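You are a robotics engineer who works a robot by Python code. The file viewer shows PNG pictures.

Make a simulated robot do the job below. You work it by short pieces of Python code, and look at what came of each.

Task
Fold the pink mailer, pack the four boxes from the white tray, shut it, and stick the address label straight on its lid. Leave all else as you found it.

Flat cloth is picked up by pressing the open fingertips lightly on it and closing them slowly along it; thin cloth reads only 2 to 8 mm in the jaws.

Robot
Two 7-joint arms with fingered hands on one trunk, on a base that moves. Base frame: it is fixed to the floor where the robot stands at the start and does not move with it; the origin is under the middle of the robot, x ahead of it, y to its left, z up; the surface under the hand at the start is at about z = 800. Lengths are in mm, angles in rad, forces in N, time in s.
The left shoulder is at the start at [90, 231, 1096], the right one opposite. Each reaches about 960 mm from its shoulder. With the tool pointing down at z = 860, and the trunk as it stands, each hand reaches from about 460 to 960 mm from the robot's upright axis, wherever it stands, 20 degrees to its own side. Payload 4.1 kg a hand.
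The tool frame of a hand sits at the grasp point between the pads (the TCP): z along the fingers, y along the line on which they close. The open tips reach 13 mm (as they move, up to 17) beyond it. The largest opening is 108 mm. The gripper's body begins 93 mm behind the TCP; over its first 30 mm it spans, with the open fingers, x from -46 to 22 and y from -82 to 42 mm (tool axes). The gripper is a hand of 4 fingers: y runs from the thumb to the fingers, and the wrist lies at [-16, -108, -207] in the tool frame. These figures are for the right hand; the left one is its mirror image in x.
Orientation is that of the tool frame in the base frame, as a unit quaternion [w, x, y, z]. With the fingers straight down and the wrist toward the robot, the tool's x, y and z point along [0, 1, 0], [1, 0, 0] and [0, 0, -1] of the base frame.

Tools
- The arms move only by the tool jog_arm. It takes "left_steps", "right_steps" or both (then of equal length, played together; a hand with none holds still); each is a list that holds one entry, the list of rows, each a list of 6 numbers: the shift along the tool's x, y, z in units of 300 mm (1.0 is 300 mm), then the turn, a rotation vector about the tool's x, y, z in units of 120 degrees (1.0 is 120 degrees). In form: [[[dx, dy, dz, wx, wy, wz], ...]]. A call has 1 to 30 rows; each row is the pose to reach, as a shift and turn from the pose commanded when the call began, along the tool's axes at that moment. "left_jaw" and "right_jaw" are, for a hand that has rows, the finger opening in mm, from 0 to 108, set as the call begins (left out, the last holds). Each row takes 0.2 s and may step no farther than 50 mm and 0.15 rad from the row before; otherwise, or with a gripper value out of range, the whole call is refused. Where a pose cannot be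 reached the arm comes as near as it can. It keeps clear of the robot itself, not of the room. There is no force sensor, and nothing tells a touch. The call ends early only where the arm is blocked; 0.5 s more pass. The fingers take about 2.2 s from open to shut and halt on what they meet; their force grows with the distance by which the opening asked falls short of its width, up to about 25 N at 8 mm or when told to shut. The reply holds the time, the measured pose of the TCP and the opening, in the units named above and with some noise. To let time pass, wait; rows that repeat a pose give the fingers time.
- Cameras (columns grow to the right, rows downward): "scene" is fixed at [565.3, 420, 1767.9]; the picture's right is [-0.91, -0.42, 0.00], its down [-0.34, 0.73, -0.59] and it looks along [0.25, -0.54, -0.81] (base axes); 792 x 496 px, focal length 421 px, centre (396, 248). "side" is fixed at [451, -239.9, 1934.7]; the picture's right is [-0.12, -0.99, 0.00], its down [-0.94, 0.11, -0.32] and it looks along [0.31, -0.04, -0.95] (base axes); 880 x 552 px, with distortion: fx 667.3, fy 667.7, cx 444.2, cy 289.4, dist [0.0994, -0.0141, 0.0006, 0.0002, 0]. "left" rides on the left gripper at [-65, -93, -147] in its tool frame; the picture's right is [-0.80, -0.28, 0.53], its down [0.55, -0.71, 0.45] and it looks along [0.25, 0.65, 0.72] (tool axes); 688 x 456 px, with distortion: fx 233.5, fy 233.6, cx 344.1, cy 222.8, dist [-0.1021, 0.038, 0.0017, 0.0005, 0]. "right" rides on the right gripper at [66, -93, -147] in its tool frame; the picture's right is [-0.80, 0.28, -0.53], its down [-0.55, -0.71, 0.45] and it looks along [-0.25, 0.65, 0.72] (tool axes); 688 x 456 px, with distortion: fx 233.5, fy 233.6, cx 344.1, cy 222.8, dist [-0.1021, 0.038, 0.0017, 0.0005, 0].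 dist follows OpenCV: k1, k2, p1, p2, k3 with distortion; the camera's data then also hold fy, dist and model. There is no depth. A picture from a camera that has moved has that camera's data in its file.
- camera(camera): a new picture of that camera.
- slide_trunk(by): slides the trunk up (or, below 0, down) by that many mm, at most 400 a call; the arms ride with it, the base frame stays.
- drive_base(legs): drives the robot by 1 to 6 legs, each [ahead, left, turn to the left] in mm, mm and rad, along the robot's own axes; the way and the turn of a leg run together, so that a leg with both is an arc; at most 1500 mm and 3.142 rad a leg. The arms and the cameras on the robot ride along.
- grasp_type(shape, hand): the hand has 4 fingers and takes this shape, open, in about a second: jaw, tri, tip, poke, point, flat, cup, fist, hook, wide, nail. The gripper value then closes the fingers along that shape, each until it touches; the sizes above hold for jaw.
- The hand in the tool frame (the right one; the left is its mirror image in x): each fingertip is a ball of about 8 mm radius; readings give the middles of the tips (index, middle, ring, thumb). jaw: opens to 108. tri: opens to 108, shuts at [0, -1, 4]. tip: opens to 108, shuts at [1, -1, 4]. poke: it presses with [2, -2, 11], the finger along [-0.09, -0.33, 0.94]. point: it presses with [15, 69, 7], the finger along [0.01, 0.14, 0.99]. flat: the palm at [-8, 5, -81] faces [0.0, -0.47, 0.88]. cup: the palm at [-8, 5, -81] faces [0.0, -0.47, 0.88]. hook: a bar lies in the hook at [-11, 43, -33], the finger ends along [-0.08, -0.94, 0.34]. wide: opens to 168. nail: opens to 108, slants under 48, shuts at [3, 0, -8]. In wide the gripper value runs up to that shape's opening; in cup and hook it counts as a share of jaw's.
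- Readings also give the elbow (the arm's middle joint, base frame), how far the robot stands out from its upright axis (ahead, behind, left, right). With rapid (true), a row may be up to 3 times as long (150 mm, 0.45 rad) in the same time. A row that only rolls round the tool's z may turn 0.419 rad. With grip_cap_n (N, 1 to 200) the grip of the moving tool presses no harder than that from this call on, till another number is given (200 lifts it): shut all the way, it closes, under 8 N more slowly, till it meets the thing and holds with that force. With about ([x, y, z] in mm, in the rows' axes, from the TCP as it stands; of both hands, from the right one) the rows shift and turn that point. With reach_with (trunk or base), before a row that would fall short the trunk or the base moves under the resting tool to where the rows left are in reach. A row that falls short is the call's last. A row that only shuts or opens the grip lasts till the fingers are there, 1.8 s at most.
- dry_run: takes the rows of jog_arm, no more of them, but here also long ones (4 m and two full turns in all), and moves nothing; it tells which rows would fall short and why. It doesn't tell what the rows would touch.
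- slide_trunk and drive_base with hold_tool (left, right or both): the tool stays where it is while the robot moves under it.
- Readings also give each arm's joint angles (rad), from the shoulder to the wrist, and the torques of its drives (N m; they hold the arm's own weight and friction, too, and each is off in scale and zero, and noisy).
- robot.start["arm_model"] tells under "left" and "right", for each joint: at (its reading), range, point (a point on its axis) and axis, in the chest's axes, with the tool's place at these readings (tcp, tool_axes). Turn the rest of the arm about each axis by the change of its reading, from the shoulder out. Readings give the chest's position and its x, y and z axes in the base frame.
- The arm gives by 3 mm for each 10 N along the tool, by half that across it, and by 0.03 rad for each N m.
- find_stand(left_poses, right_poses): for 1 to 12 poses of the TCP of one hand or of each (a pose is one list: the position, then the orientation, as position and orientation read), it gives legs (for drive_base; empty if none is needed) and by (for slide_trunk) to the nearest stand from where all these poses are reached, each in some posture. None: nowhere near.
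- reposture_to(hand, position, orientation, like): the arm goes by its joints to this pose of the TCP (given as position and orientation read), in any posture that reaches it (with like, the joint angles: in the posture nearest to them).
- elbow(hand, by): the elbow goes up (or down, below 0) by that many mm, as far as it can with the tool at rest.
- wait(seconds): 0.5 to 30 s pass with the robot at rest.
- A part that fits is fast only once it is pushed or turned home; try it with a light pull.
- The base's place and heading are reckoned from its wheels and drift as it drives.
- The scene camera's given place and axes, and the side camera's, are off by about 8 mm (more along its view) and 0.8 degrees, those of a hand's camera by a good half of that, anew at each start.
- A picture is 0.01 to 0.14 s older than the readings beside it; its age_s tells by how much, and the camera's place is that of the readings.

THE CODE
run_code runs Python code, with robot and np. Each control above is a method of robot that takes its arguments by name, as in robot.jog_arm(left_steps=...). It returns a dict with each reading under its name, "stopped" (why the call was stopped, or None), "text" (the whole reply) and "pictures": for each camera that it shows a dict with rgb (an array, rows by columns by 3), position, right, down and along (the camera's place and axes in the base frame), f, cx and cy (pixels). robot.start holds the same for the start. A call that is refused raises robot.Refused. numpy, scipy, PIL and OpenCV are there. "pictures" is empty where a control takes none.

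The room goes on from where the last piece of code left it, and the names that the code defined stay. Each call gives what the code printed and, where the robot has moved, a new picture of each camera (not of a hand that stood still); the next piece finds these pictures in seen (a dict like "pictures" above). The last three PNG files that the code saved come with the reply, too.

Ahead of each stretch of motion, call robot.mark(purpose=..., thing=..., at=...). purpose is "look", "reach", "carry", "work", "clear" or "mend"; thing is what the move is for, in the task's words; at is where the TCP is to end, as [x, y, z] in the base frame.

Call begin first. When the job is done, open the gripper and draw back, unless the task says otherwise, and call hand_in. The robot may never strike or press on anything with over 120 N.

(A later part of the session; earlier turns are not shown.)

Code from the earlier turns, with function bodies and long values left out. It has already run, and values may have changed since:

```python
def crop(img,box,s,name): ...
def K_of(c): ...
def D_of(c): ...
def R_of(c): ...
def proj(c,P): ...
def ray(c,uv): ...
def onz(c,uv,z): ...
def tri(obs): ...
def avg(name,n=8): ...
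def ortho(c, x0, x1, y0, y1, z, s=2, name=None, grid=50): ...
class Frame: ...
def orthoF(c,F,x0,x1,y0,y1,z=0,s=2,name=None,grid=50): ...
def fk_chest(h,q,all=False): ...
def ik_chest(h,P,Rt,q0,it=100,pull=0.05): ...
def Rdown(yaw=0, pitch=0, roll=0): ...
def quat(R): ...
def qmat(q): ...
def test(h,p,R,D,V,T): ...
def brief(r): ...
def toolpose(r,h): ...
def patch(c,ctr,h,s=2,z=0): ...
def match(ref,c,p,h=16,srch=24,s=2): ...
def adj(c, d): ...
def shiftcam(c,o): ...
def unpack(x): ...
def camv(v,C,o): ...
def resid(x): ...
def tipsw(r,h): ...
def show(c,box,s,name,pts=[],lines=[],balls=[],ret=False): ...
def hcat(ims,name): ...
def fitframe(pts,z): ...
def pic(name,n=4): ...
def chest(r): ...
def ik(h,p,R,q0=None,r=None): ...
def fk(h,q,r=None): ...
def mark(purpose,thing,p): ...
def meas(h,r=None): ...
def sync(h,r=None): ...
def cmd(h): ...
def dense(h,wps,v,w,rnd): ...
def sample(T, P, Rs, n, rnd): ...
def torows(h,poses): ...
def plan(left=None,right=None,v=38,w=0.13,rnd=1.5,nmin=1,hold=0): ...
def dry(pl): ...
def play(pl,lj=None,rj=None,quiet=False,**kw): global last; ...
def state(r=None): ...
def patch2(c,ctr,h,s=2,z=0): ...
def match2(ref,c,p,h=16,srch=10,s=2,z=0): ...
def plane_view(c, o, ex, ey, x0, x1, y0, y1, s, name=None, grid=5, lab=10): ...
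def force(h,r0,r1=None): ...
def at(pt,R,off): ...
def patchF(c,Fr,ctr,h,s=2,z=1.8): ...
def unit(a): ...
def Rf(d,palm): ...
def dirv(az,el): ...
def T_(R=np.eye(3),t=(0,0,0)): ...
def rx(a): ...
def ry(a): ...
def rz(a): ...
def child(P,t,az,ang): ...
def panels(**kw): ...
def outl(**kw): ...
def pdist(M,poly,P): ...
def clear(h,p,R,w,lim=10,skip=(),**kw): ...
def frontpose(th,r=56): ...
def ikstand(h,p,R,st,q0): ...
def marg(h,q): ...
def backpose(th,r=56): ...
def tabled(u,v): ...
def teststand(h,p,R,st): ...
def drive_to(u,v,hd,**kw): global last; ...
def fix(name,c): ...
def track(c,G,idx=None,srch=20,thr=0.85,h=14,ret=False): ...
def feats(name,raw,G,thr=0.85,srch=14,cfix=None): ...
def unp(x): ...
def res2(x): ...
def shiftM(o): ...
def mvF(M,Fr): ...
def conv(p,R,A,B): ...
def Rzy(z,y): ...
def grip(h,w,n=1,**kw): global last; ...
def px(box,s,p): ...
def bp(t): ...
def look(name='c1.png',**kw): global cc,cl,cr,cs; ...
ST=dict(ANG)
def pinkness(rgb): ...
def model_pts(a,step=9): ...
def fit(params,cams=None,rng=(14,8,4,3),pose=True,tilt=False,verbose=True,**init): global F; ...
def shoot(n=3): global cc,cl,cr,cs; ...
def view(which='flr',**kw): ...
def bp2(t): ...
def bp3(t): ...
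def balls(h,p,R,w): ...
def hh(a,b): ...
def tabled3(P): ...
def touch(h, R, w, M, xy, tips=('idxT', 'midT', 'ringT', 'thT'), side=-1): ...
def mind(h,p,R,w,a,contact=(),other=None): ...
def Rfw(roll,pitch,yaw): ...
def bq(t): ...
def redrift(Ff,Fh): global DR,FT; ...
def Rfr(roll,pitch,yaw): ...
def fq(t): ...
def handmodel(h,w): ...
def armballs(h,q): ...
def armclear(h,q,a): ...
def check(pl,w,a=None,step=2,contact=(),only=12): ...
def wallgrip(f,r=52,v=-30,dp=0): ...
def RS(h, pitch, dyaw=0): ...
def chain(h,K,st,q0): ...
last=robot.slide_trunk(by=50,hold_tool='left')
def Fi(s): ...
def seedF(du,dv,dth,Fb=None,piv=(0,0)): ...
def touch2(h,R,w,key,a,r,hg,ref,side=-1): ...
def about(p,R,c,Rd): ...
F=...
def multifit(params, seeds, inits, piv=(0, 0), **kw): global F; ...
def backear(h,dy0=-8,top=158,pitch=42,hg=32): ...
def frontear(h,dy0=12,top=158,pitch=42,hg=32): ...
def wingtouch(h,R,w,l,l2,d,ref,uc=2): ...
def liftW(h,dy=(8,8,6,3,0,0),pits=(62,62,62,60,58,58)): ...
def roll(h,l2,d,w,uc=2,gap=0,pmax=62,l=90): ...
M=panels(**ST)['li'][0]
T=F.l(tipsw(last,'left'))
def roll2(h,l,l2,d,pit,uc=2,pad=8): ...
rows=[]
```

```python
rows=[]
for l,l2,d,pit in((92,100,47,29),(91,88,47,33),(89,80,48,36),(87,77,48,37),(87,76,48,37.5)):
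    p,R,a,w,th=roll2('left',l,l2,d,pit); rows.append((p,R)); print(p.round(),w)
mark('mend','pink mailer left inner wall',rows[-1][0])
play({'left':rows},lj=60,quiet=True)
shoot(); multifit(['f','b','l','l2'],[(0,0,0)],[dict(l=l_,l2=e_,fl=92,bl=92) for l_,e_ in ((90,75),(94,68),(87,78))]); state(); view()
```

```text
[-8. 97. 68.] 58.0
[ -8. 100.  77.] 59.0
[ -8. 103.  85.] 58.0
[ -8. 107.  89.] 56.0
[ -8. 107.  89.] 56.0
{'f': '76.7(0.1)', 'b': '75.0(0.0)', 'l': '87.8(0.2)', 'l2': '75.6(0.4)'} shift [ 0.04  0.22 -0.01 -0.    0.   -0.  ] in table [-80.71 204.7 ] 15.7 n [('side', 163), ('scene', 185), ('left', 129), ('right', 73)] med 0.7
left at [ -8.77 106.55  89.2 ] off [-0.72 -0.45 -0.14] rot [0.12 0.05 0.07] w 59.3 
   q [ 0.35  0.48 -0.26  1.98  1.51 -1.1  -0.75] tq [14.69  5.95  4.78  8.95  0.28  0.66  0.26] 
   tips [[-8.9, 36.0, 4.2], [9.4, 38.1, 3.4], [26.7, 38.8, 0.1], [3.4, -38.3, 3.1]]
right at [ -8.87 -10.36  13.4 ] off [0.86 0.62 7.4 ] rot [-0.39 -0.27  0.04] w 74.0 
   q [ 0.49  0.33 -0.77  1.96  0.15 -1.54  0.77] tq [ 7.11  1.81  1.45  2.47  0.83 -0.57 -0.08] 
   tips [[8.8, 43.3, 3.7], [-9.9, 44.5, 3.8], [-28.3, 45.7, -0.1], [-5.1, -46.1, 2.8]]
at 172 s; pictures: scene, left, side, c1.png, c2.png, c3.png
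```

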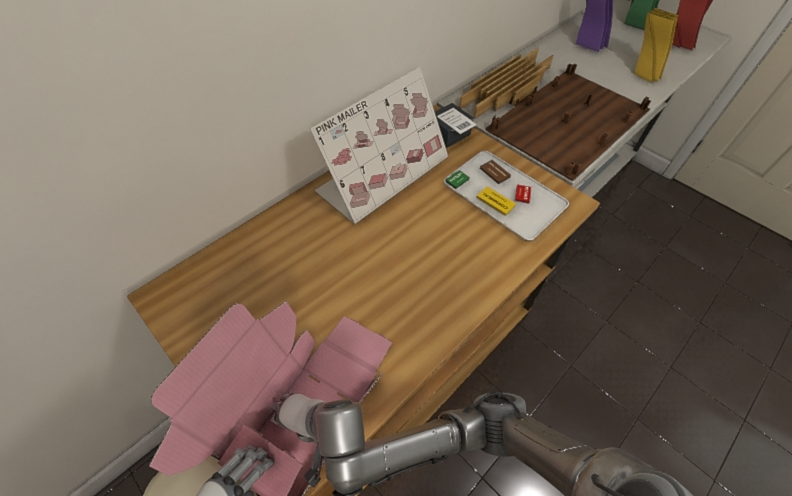

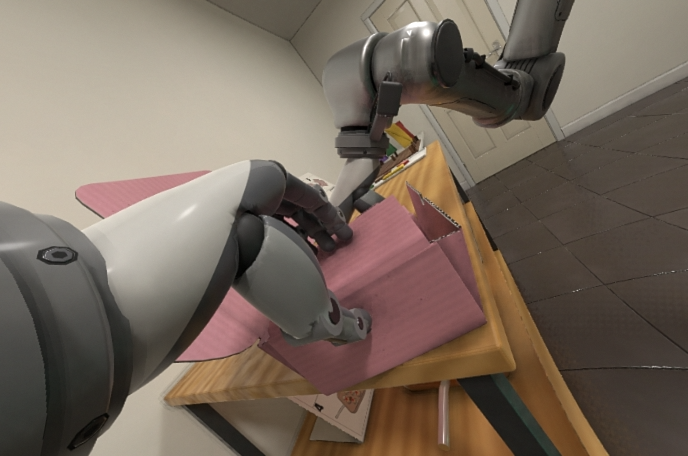

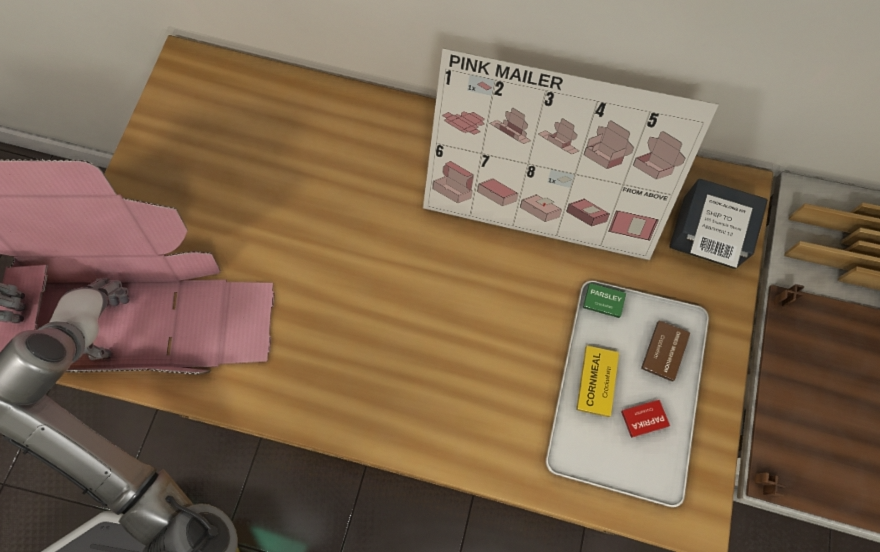

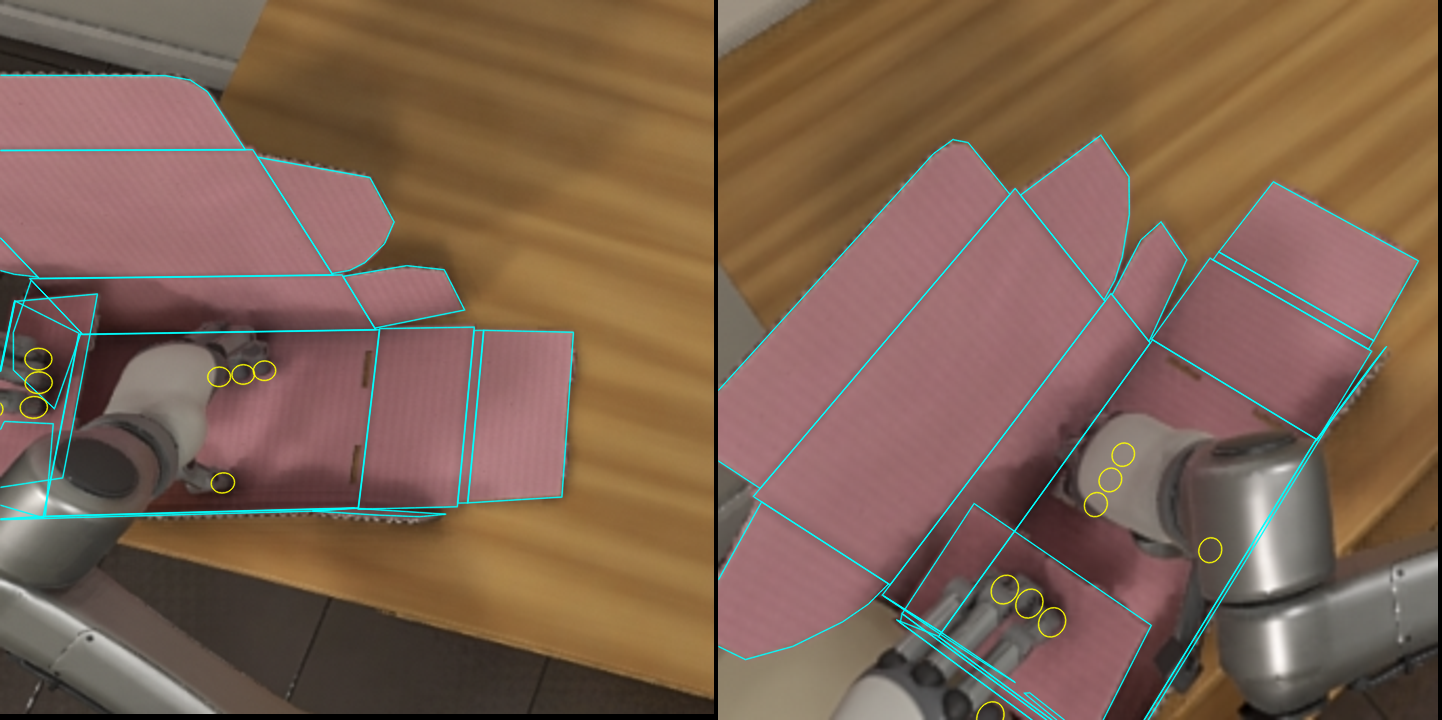

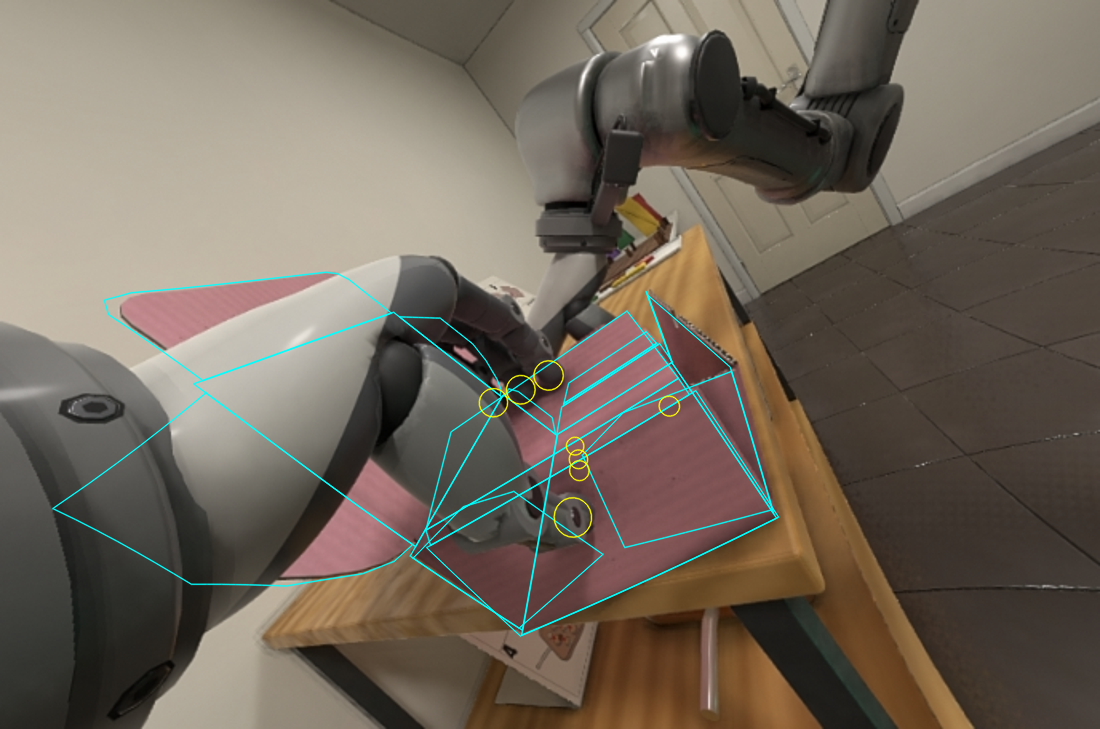

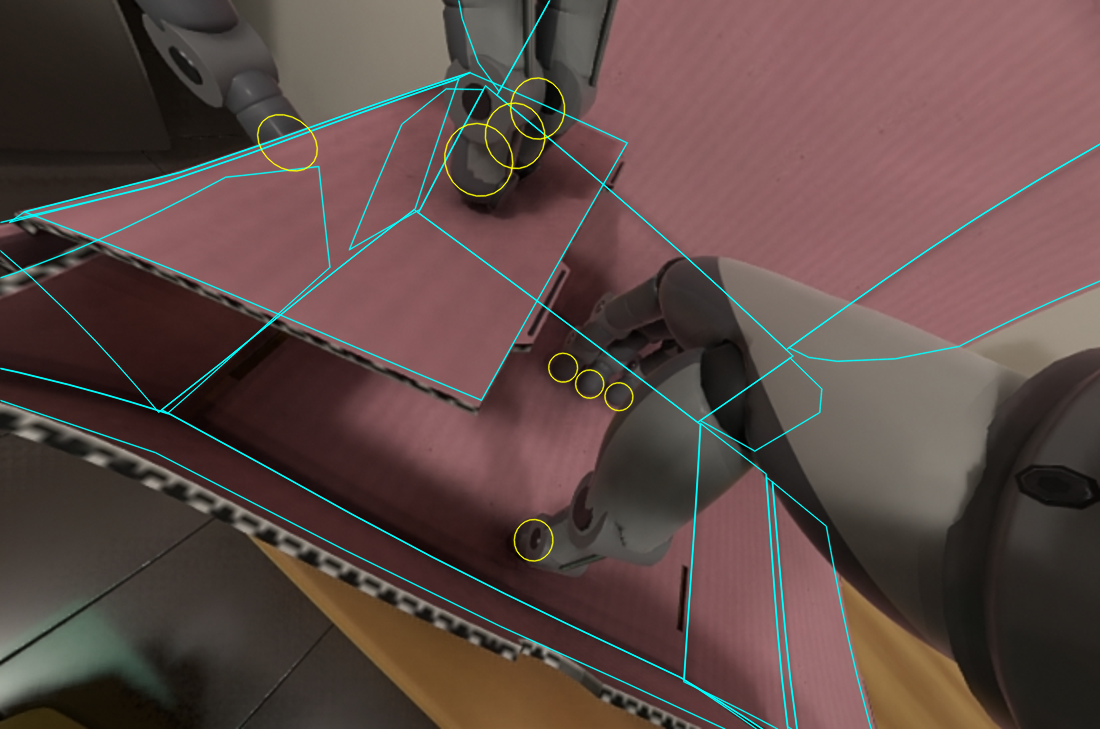

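```python
ST['f']=75.5
q0=np.array(last['right_joint angles'])
for psi in (0,15,30):
    for pit in (-18,-23):
        R=Rdown(psi,pit); q,e,er=ik('right',np.array([-60,-14,32.]),R,q0); q2,e2,_=ik('right',np.array([-66,-14,110.]),R,q)
        print(psi,pit,round(marg('right',q),2),round(marg('right',q2),2),round(e),round(e2),q.round(2))
M=panels(**ST)['tuck'][0]; print((M@[73,0,0,1])[:3])
LB=balls('left',*meas('left'),60)
Rh=Rdown(0,18)
def hook(b,lid,tk=0,dep=24,gap=0):
    a=dict(ST,b=b,lid=lid,tuck=tk); M=panels(**a)['tuck'][0]
    return touch2('right',Rh,76,'tuck',a,73-dep,0,'midT')-M[:3,2]*gap+[0,0,0],a
q=q0
for b,lid,gap in((75,0,14),(80,4,0),(85,7,0),(91,10,0)):
    p,a=hook(b,lid,gap=gap); q,e,er=ik('right',p,Rh,q); print(p.round(),round(marg('right',q),2),round(e),clear('right',p,Rh,76,lim=20,**a),clear('left',*meas('left'),60,lim=25,skip=('l','li','ls','fl','bl'),**a))
```

```text
0 -18 0.53 0.42 0 0 [ 1.14  0.77 -1.46  2.08  0.86 -1.32  1.44]
0 -23 0.58 0.48 0 0 [ 1.2   0.76 -1.48  2.03  1.   -1.3   1.4 ]
15 -18 0.54 0.43 0 0 [ 1.11  0.77 -1.41  2.07  0.89 -1.26  1.14]
15 -23 0.6 0.49 0 0 [ 1.18  0.75 -1.45  2.01  1.03 -1.25  1.11]
30 -18 0.56 0.45 0 0 [ 1.08  0.77 -1.36  2.05  0.96 -1.21  0.83]
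30 -23 0.61 0.51 0 0 [ 1.17  0.75 -1.41  2.    1.07 -1.22  0.82]
[152.25   0.   292.18]
[137.  10. 249.] 0.66 0 ['idx1-tuck 10o'] []
[ 80.  10. 264.] 0.54 0 ['idx2-tuck -0o'] []
[ 42.  10. 268.] 0.41 0 ['idx2-tuck -0o'] []
[  1.  10. 266.] 0.28 0 ['ringT-tuck 0o'] ['ring1-lid 24i', 'palm-dl 15i']
at 172 s; pictures: none, as the robot has not moved
```

```python
dv=np.array([0,-15,0]); H=[hook(75,0,gap=14)[0]+dv]+[hook(b,l_)[0]+dv for b,l_ in((80,4),(85,7),(91,10))]
pl=plan(right=[([-9,-10,30],Rdown(0,0),18),([-5,-12,130],Rdown(0,3),42),([50,-8,298],Rh,42),([95,-5,312],Rh),([135,-5,298],Rh),(H[0],Rh,28),(H[1],Rh,24),(H[2],Rh,20),(H[3],Rh,16)],rnd=1.2)
check({'right':pl['right'][1:14]},{'left':60,'right':76},step=1,only=16)
r=dry(pl)
```

```text
r 0 [ -9. -10.  34.] (15.4, 'thT-f') 
r 9 [122.  -5. 302.] (15.8, 'idxT-tuck') 
r 11 [135.  -5. 256.] (13.4, 'idx2-tuck') 
r 12 [118.  -5. 254.] (-2.6, 'idx2-tuck') 
rows 21 every row is in reach
right fingertips at the last pose, as now bent (base frame): [[878.0, 323.0, 1076.0], [878.0, 305.0, 1077.0], [876.0, 287.0, 1081.0], [792.0, 318.0, 1049.0]]
at 172 s; pictures: scene, side
```

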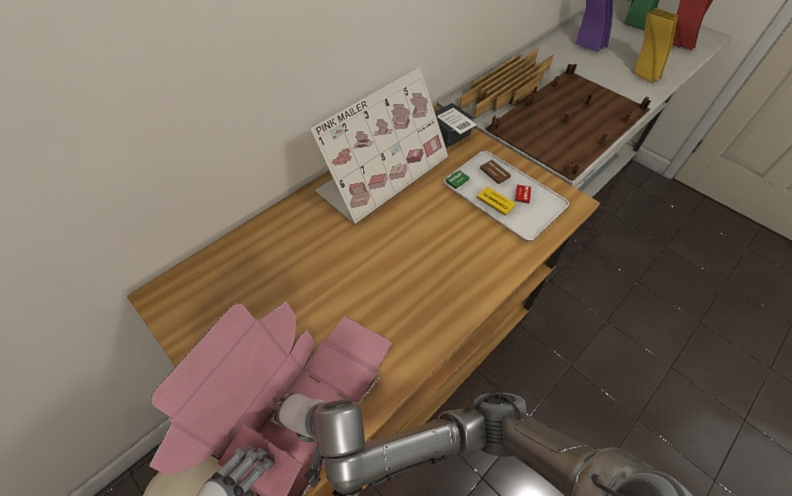

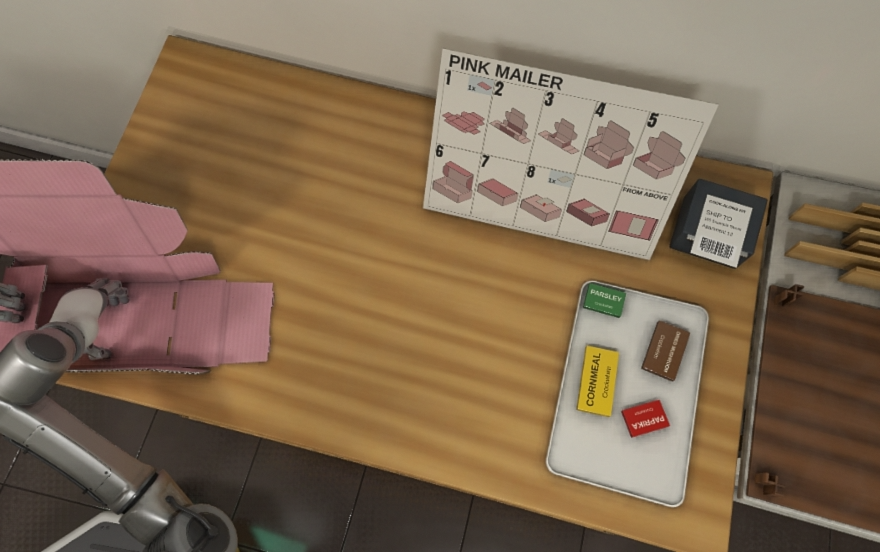

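```python
pl=plan(right=[([-9,-10,30],Rdown(0,0),18),([-5,-12,130],Rdown(0,3),42),([50,-8,298],Rh,42)],rnd=1.2)
mark('mend','pink mailer back wall',H[3])
play(pl,quiet=True)
shoot(); fit(['f','b','l','l2']); state(); view()
```

```text
{'f': '76.7(0.2)', 'b': '75.1(0.0)', 'l': '86.0(0.2)', 'l2': '78.5(0.4)'} shift [ 0.17 -0.3  -0.06 -0.    0.    0.  ] in table [-80.47 204.46] 15.64 n [('side', 180), ('scene', 147), ('left', 129), ('right', 113)] med 0.71
left at [ -8.07 107.14  88.4 ] off [ 0.26 -0.16 -0.94] rot [0.12 0.05 0.07] w 59.3 
   q [ 0.34  0.48 -0.26  1.98  1.51 -1.1  -0.75] tq [14.87  5.67  4.98  8.8   0.28  0.55  0.32] 
   tips [[-8.9, 36.0, 4.2], [8.9, 36.7, 3.8], [26.7, 38.8, 0.1], [3.4, -38.3, 3.1]]
right at [ 52.25  -7.03 298.  ] off [2.42 0.62 0.  ] rot [-0.28 -0.08 -0.16] w 75.9 
   q [ 0.92  0.3  -0.56  2.12  0.23 -1.84  0.78] tq [20.22  2.24  6.08  4.97 -1.16  0.93  0.08] 
   tips [[8.3, 45.4, 4.6], [-9.6, 46.6, 3.6], [-28.3, 45.7, -0.1], [-5.1, -46.1, 2.8]]
at 174 s; pictures: scene, right, side, c1.png, c2.png, c3.png
```

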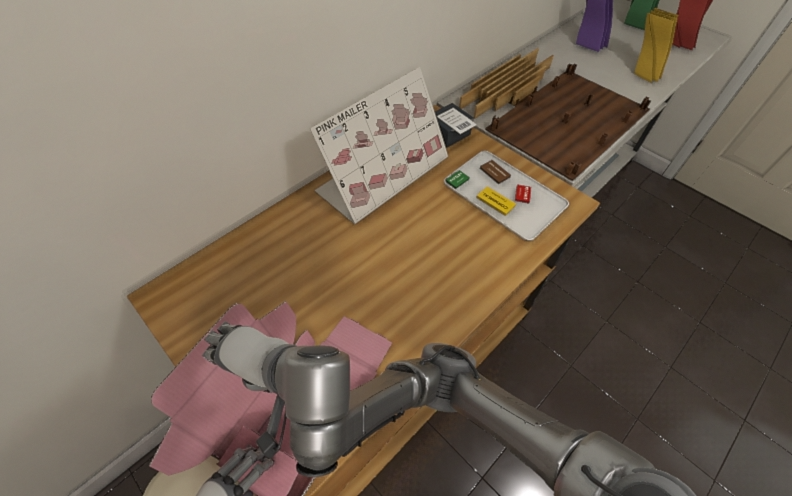

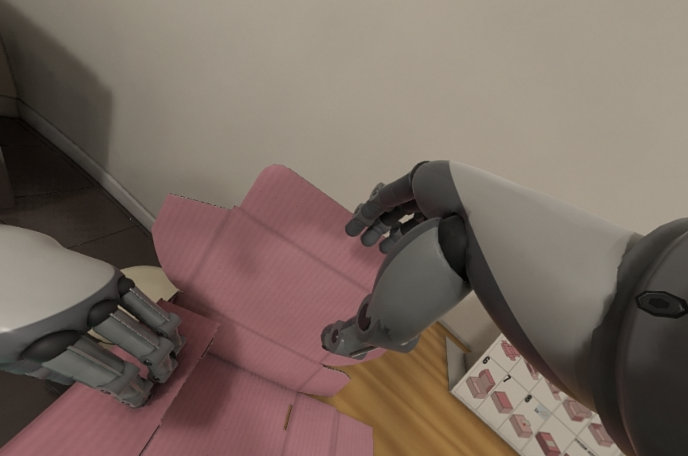

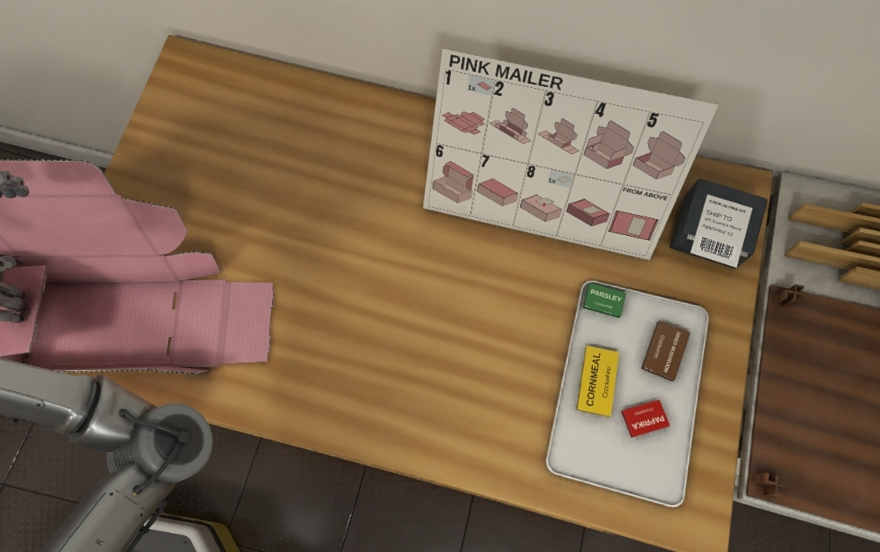

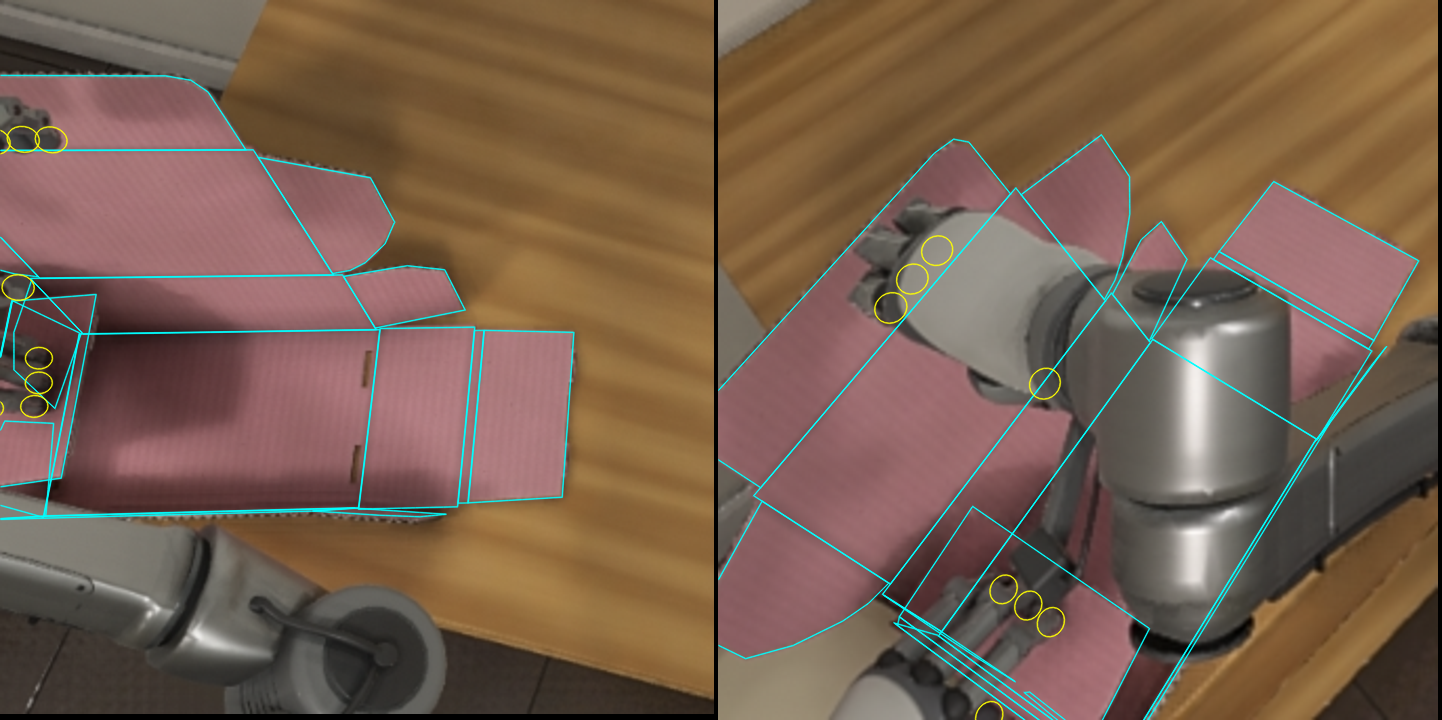

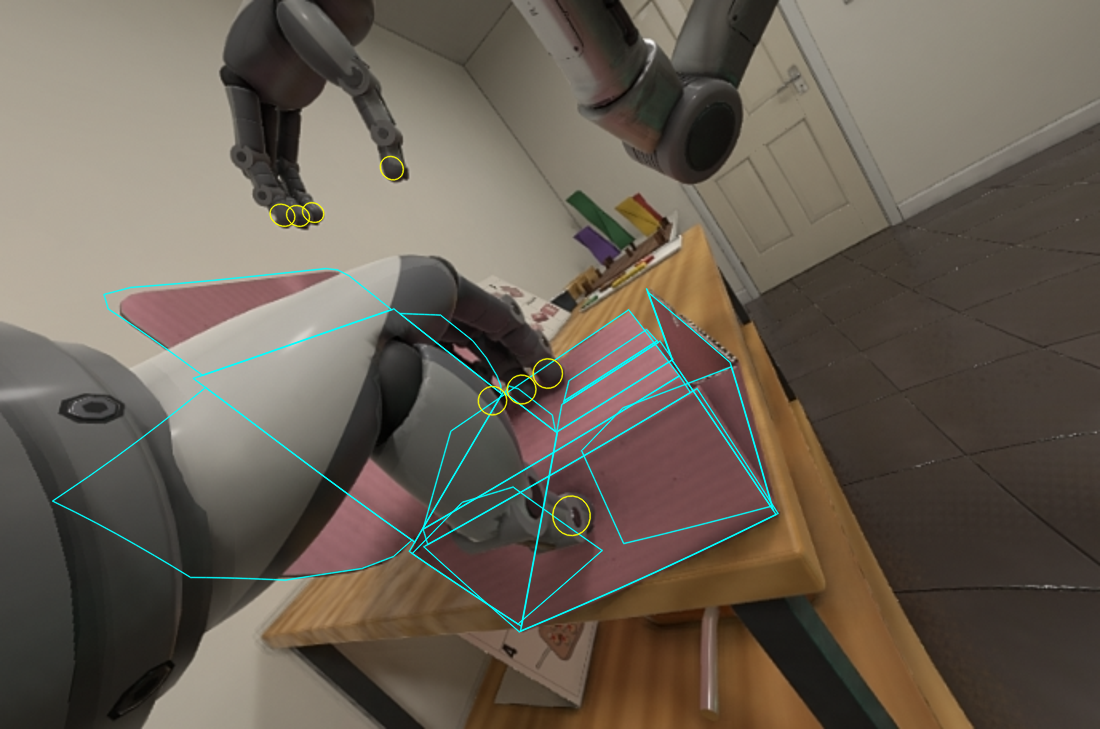

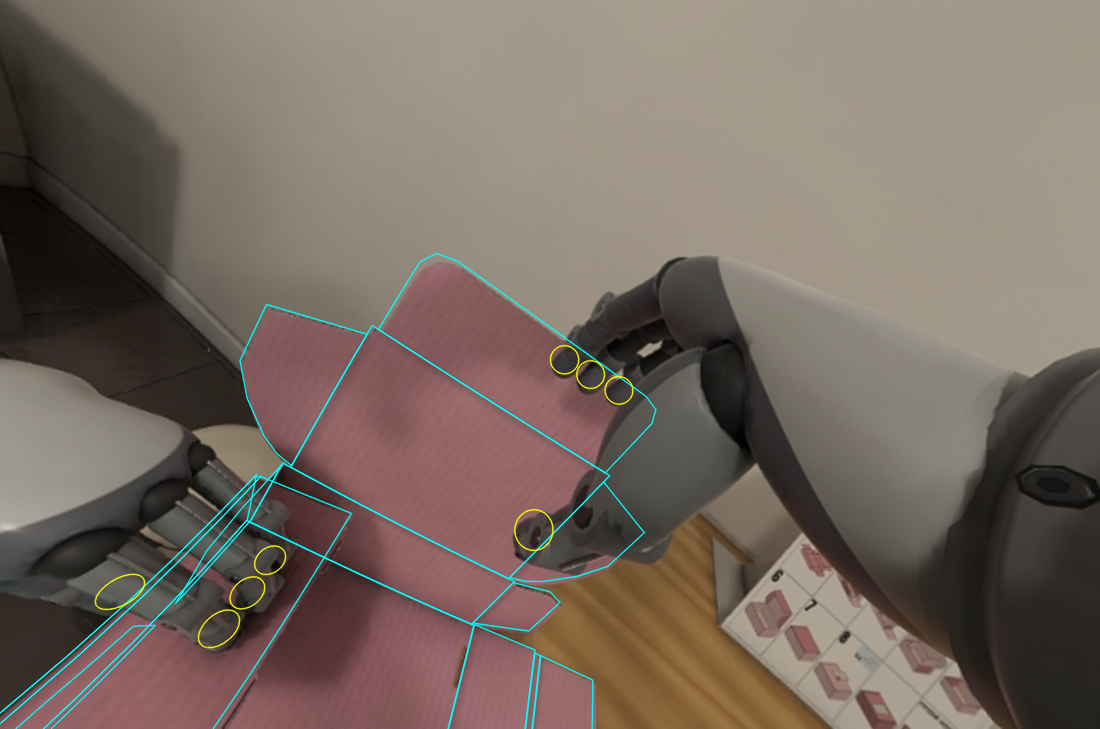

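```python
pl=plan(right=[([95,-5,310],Rh),([135,-5,297],Rh),(H[0]-[0,0,3],Rh,28),(H[1]-[0,0,3],Rh,24),(H[2]-[0,0,3],Rh,20),(H[3]-[0,0,3],Rh,16)],rnd=1.2)
r=dry(pl)
if 'short' not in r['text']:
    play(pl,quiet=True)
    shoot(); multifit(['f','b','lid','tuck','l','l2'],[(0,0,0)],[dict(b=b_,lid=e_) for b_,e_ in ((91,10),(87,15),(83,21))]); state(); view()
```

```text
rows 13 every row is in reach
right fingertips at the last pose, as now bent (base frame): [[880.0, 322.0, 1074.0], [879.0, 304.0, 1074.0], [876.0, 287.0, 1078.0], [792.0, 317.0, 1046.0]]
{'f': '76.2(0.1)', 'b': '90.3(0.3)', 'lid': '9.6(0.4)', 'tuck': '3.2(0.4)', 'l': '84.5(0.2)', 'l2': '80.8(0.4)'} shift [-2.48 -1.38 -0.99 -0.   -0.    0.  ] in table [-82.48 202.46] 14.66 n [('side', 170), ('scene', 145), ('left', 145), ('right', 117)] med 0.71
left at [ -7.35 108.32  88.6 ] off [ 0.37 -0.24 -0.74] rot [0.12 0.05 0.07] w 59.3 
   q [ 0.35  0.48 -0.26  1.98  1.51 -1.1  -0.74] tq [14.81  5.96  5.22  8.38  0.11  0.66  0.26] 
   tips [[-8.9, 36.0, 4.2], [10.4, 36.8, 4.2], [26.7, 38.8, 0.1], [3.4, -38.3, 3.1]]
right at [  5.38  -0.75 263.2 ] off [1.84 2.81 0.47] rot [-0.21 -0.18 -0.01] w 78.2 
   q [ 0.81  0.31 -0.63  2.27  0.15 -1.89  0.81] tq [18.47  0.77  5.45  5.11 -0.93  0.65  0.  ] 
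   tips [[8.3, 46.0, 4.8], [-9.6, 46.6, 3.6], [-28.3, 45.7, -0.1], [-5.1, -46.1, 2.8]]
at 178 s; pictures: scene, right, side, c1.png, c2.png, c3.png
```

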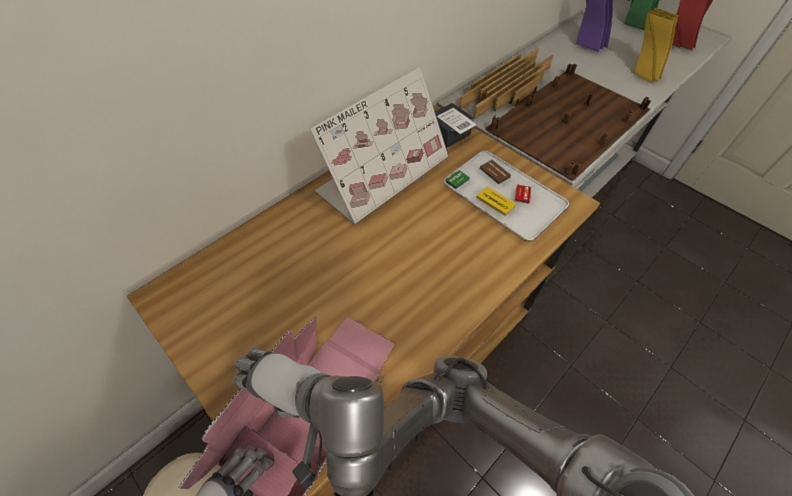

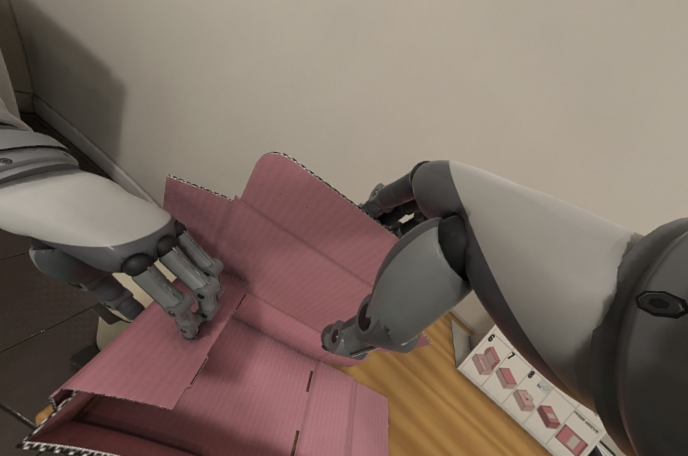

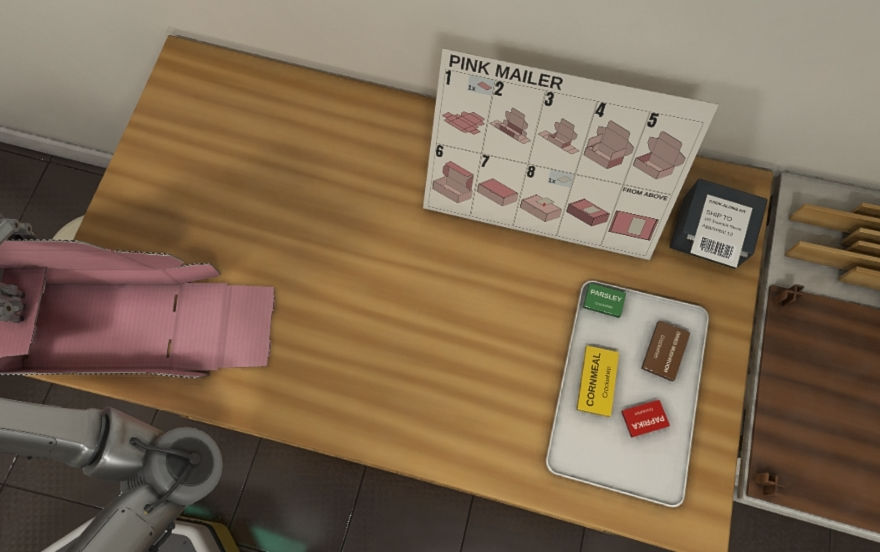

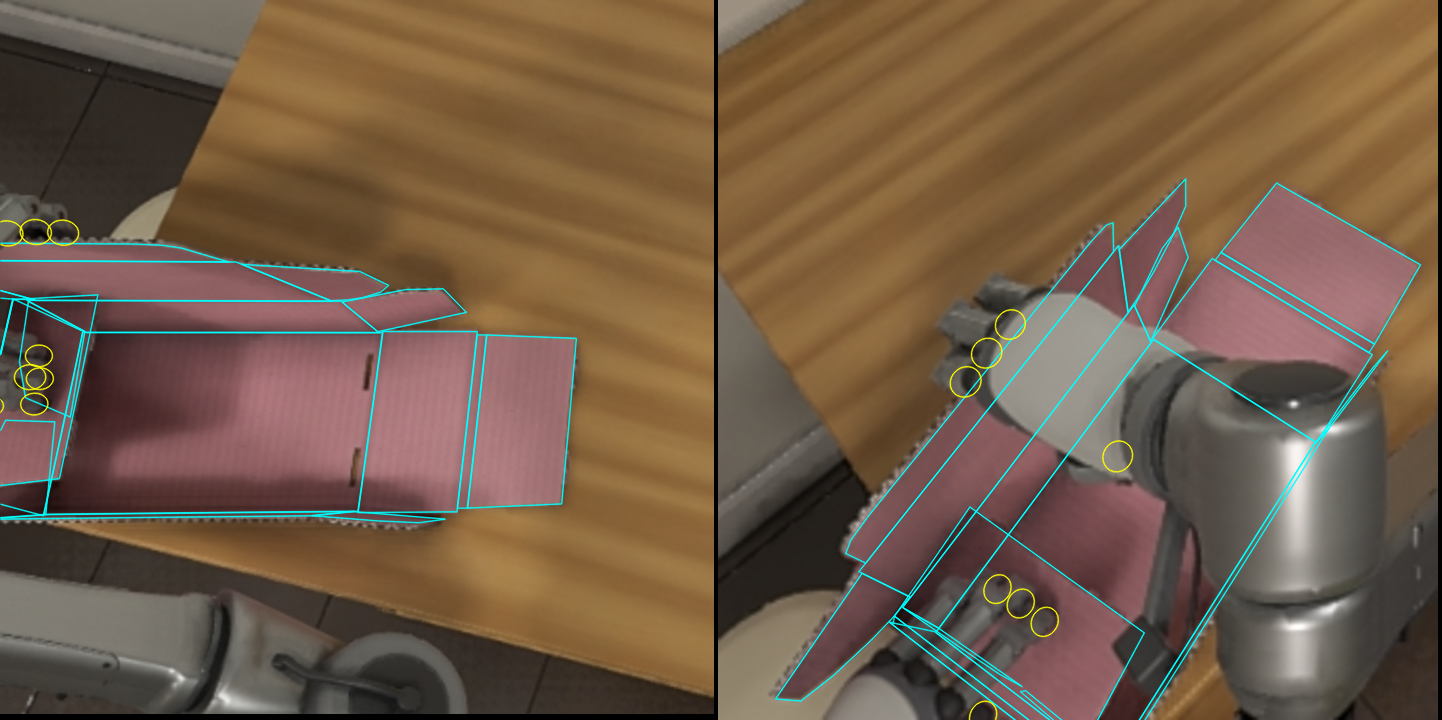

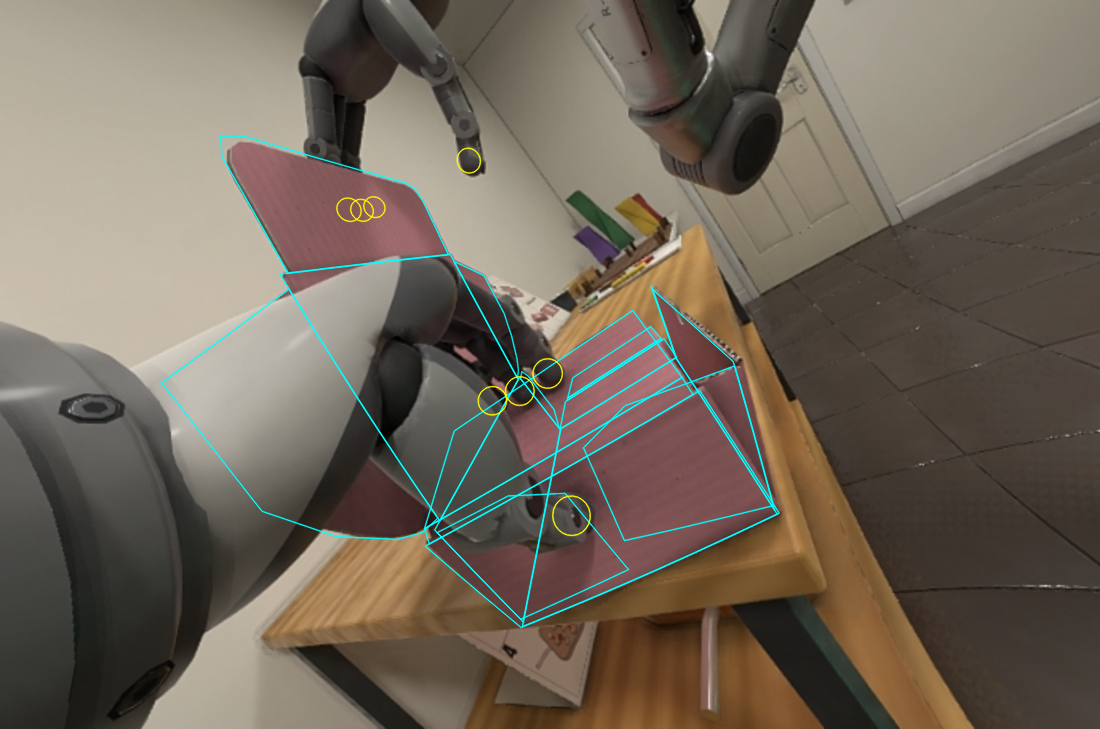

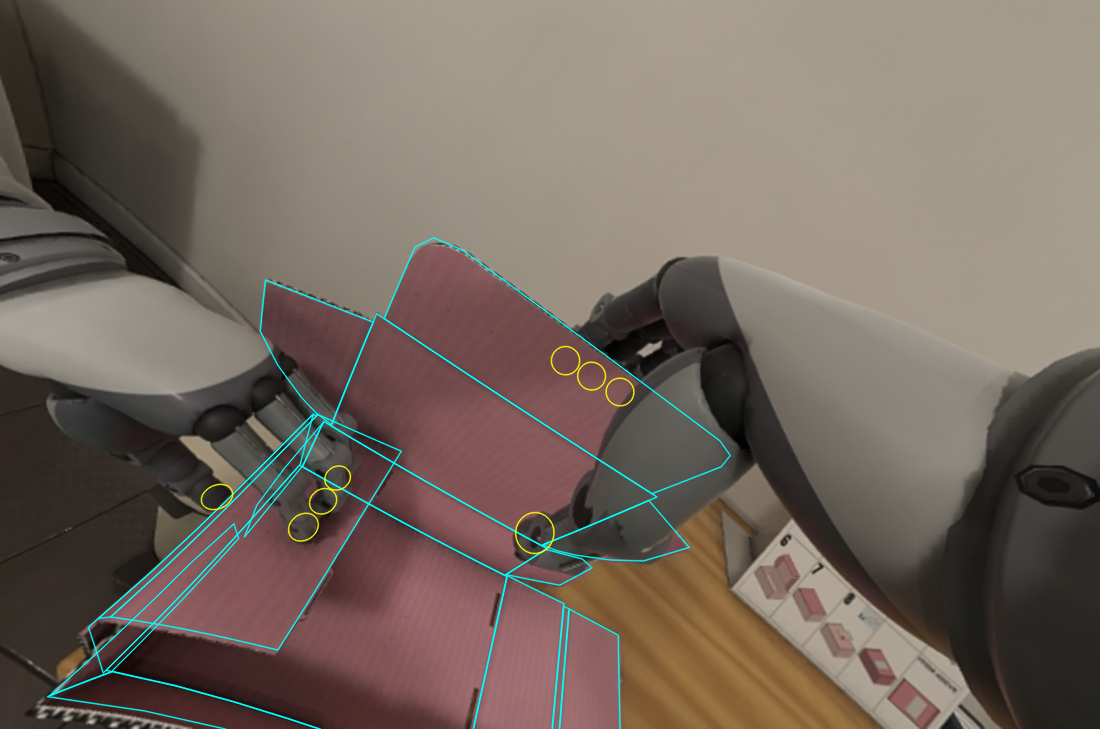

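```python
Ry=Rdown(0,-22)
p1=hook(86,5)[0]+dv; p2=hook(81,2)[0]+dv
pl=plan(right=[(p1-[0,0,3],Rh,14),(p2,Rh,14),(p2+[8,0,52],Rh,26),([20,-10,322],Rdown(0,16)),([-40,-14,230],Rdown(0,-2)),([-64,-16,125],Ry)],rnd=1.2)
for i,(p,R) in enumerate(pl['right']): print(i,p.round(),mind('right',p,R,min(108,76+10*i),dict(ST,b=85,lid=4,tuck=1),(),LB),end='; ')
r=dry(pl)
```

```text
0 [  9.  -4. 263.] (16.6, 'mid2-tuck'); 1 [ 23.  -4. 264.] (-0.7, 'mid2-tuck'); 2 [ 36.  -5. 264.] (-9.0, 'idx2-tuck'); 3 [ 50.  -5. 264.] (4.8, 'idx2-tuck'); 4 [ 63.  -5. 264.] (16.1, 'idx1-tuck'); 5 [ 77.  -5. 264.] (25.2, 'idx1-tuck'); 6 [ 85.  -5. 277.] (40.2, 'idx1-tuck'); 7 [ 89.  -5. 301.] (43.1, 'thT-tuck'); 8 [ 74.  -6. 317.] (48.3, 'idxT-tuck'); 9 [ 38.  -9. 320.] (25.8, 'idxT-tuck'); 10 [ 10. -11. 306.] (11.3, 'idxT-tuck'); 11 [-10. -12. 276.] (17.9, 'mid2-tuck'); 12 [-30. -13. 245.] (36.1, 'mid2-tuck'); 13 [-44. -14. 211.] (48.7, 'mid2-lid'); 14 [-53. -15. 175.] (55.4, 'mid1-lid'); 15 [-61. -16. 140.] (49.3, 'idxT-li'); 16 [-64. -16. 125.] (48.5, 'idx3-li'); rows 17 every row is in reach
right fingertips at the last pose, as now bent (base frame): [[809.0, 316.0, 904.0], [807.0, 298.0, 905.0], [807.0, 280.0, 908.0], [723.0, 313.0, 940.0]]
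at 178 s; pictures: scene, side
```

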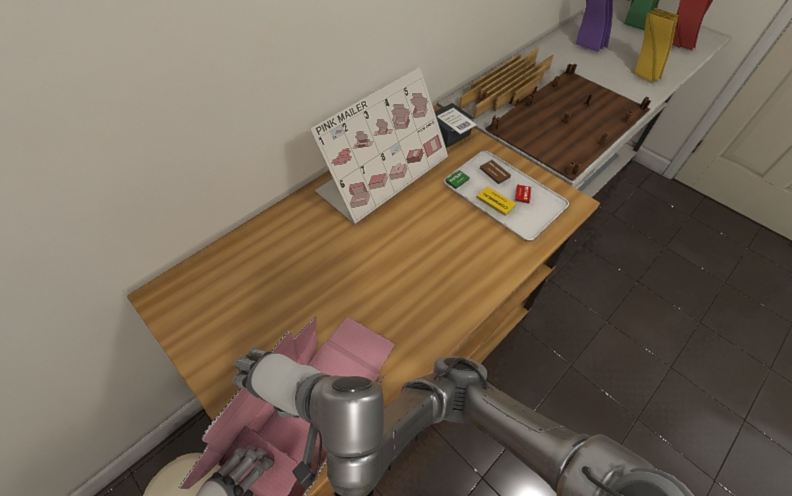

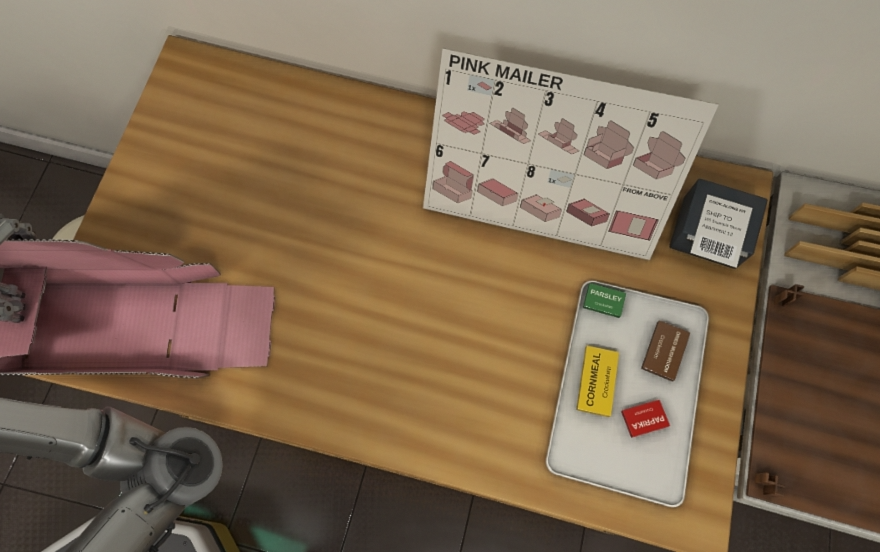

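```python
pl=plan(right=[(p1-[0,0,3],Rh,13),(p2-[8,0,0],Rh,14),(p2+[0,0,50],Rh,26),([-8,-10,318],Rdown(0,20)),([-45,-14,225],Rdown(0,0)),([-64,-16,125],Ry)],rnd=1.2)
print([mind('right',p,R,min(108,76+10*i),dict(ST,b=87,lid=6,tuck=1),(),LB)[0] for i,(p,R) in enumerate(pl['right'])])
r=dry(pl)
if 'short' not in r['text']:
    mark('reach','pink mailer floor and front wall',[-63,-16,36])
    play(pl,rj=108,quiet=True)
    shoot(); multifit(['f','b','lid','tuck','l','l2'],[(0,0,0)],[dict(b=b_,lid=e_,tuck=1) for b_,e_ in ((87,5),(83,3),(80,2))]); state(); view()
```

```text
[-0.7, -9.3, 3.9, 17.3, 26.5, 36.9, 37.6, 36.3, 43.3, 23.9, 16.5, 17.7, 31.2, 41.4, 47.2, 49.1, 48.5]
rows 17 every row is in reach
right fingertips at the last pose, as now bent (base frame): [[809.0, 316.0, 904.0], [807.0, 298.0, 905.0], [807.0, 280.0, 908.0], [723.0, 313.0, 940.0]]
{'f': '76.3(0.1)', 'b': '90.7(0.3)', 'lid': '0.6(0.4)', 'tuck': '1.9(0.4)', 'l': '84.3(0.2)', 'l2': '79.2(0.4)'} shift [ 0.04  0.49 -0.16 -0.    0.    0.  ] in table [-82.56 202.94] 14.5 n [('side', 152), ('scene', 167), ('left', 115), ('right', 92)] med 0.7
left at [ -7.89 107.68  88.6 ] off [ 0.19 -0.36 -0.74] rot [0.12 0.05 0.07] w 59.3 
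   q [ 0.35  0.48 -0.26  1.98  1.51 -1.1  -0.74] tq [15.6   5.74  5.18  8.32  0.27  0.73  0.22] 
   tips [[-8.9, 36.0, 4.2], [10.4, 36.8, 4.2], [26.7, 38.8, 0.1], [3.4, -38.3, 3.1]]
right at [-66.78 -14.88 125.9 ] off [-2.78  1.79  0.9 ] rot [-0.13 -0.2   0.09] w 105.6 
   q [ 1.    0.68 -0.97  2.17  1.02 -1.78  1.29] tq [19.69  5.1   9.78  4.42 -1.35  0.35 -0.05] 
   tips [[8.5, 62.0, 4.2], [-9.4, 60.3, 4.8], [-27.6, 61.9, -0.6], [-7.0, -60.4, 2.0]]
at 182 s; pictures: scene, right, side, c1.png, c2.png, c3.png
```

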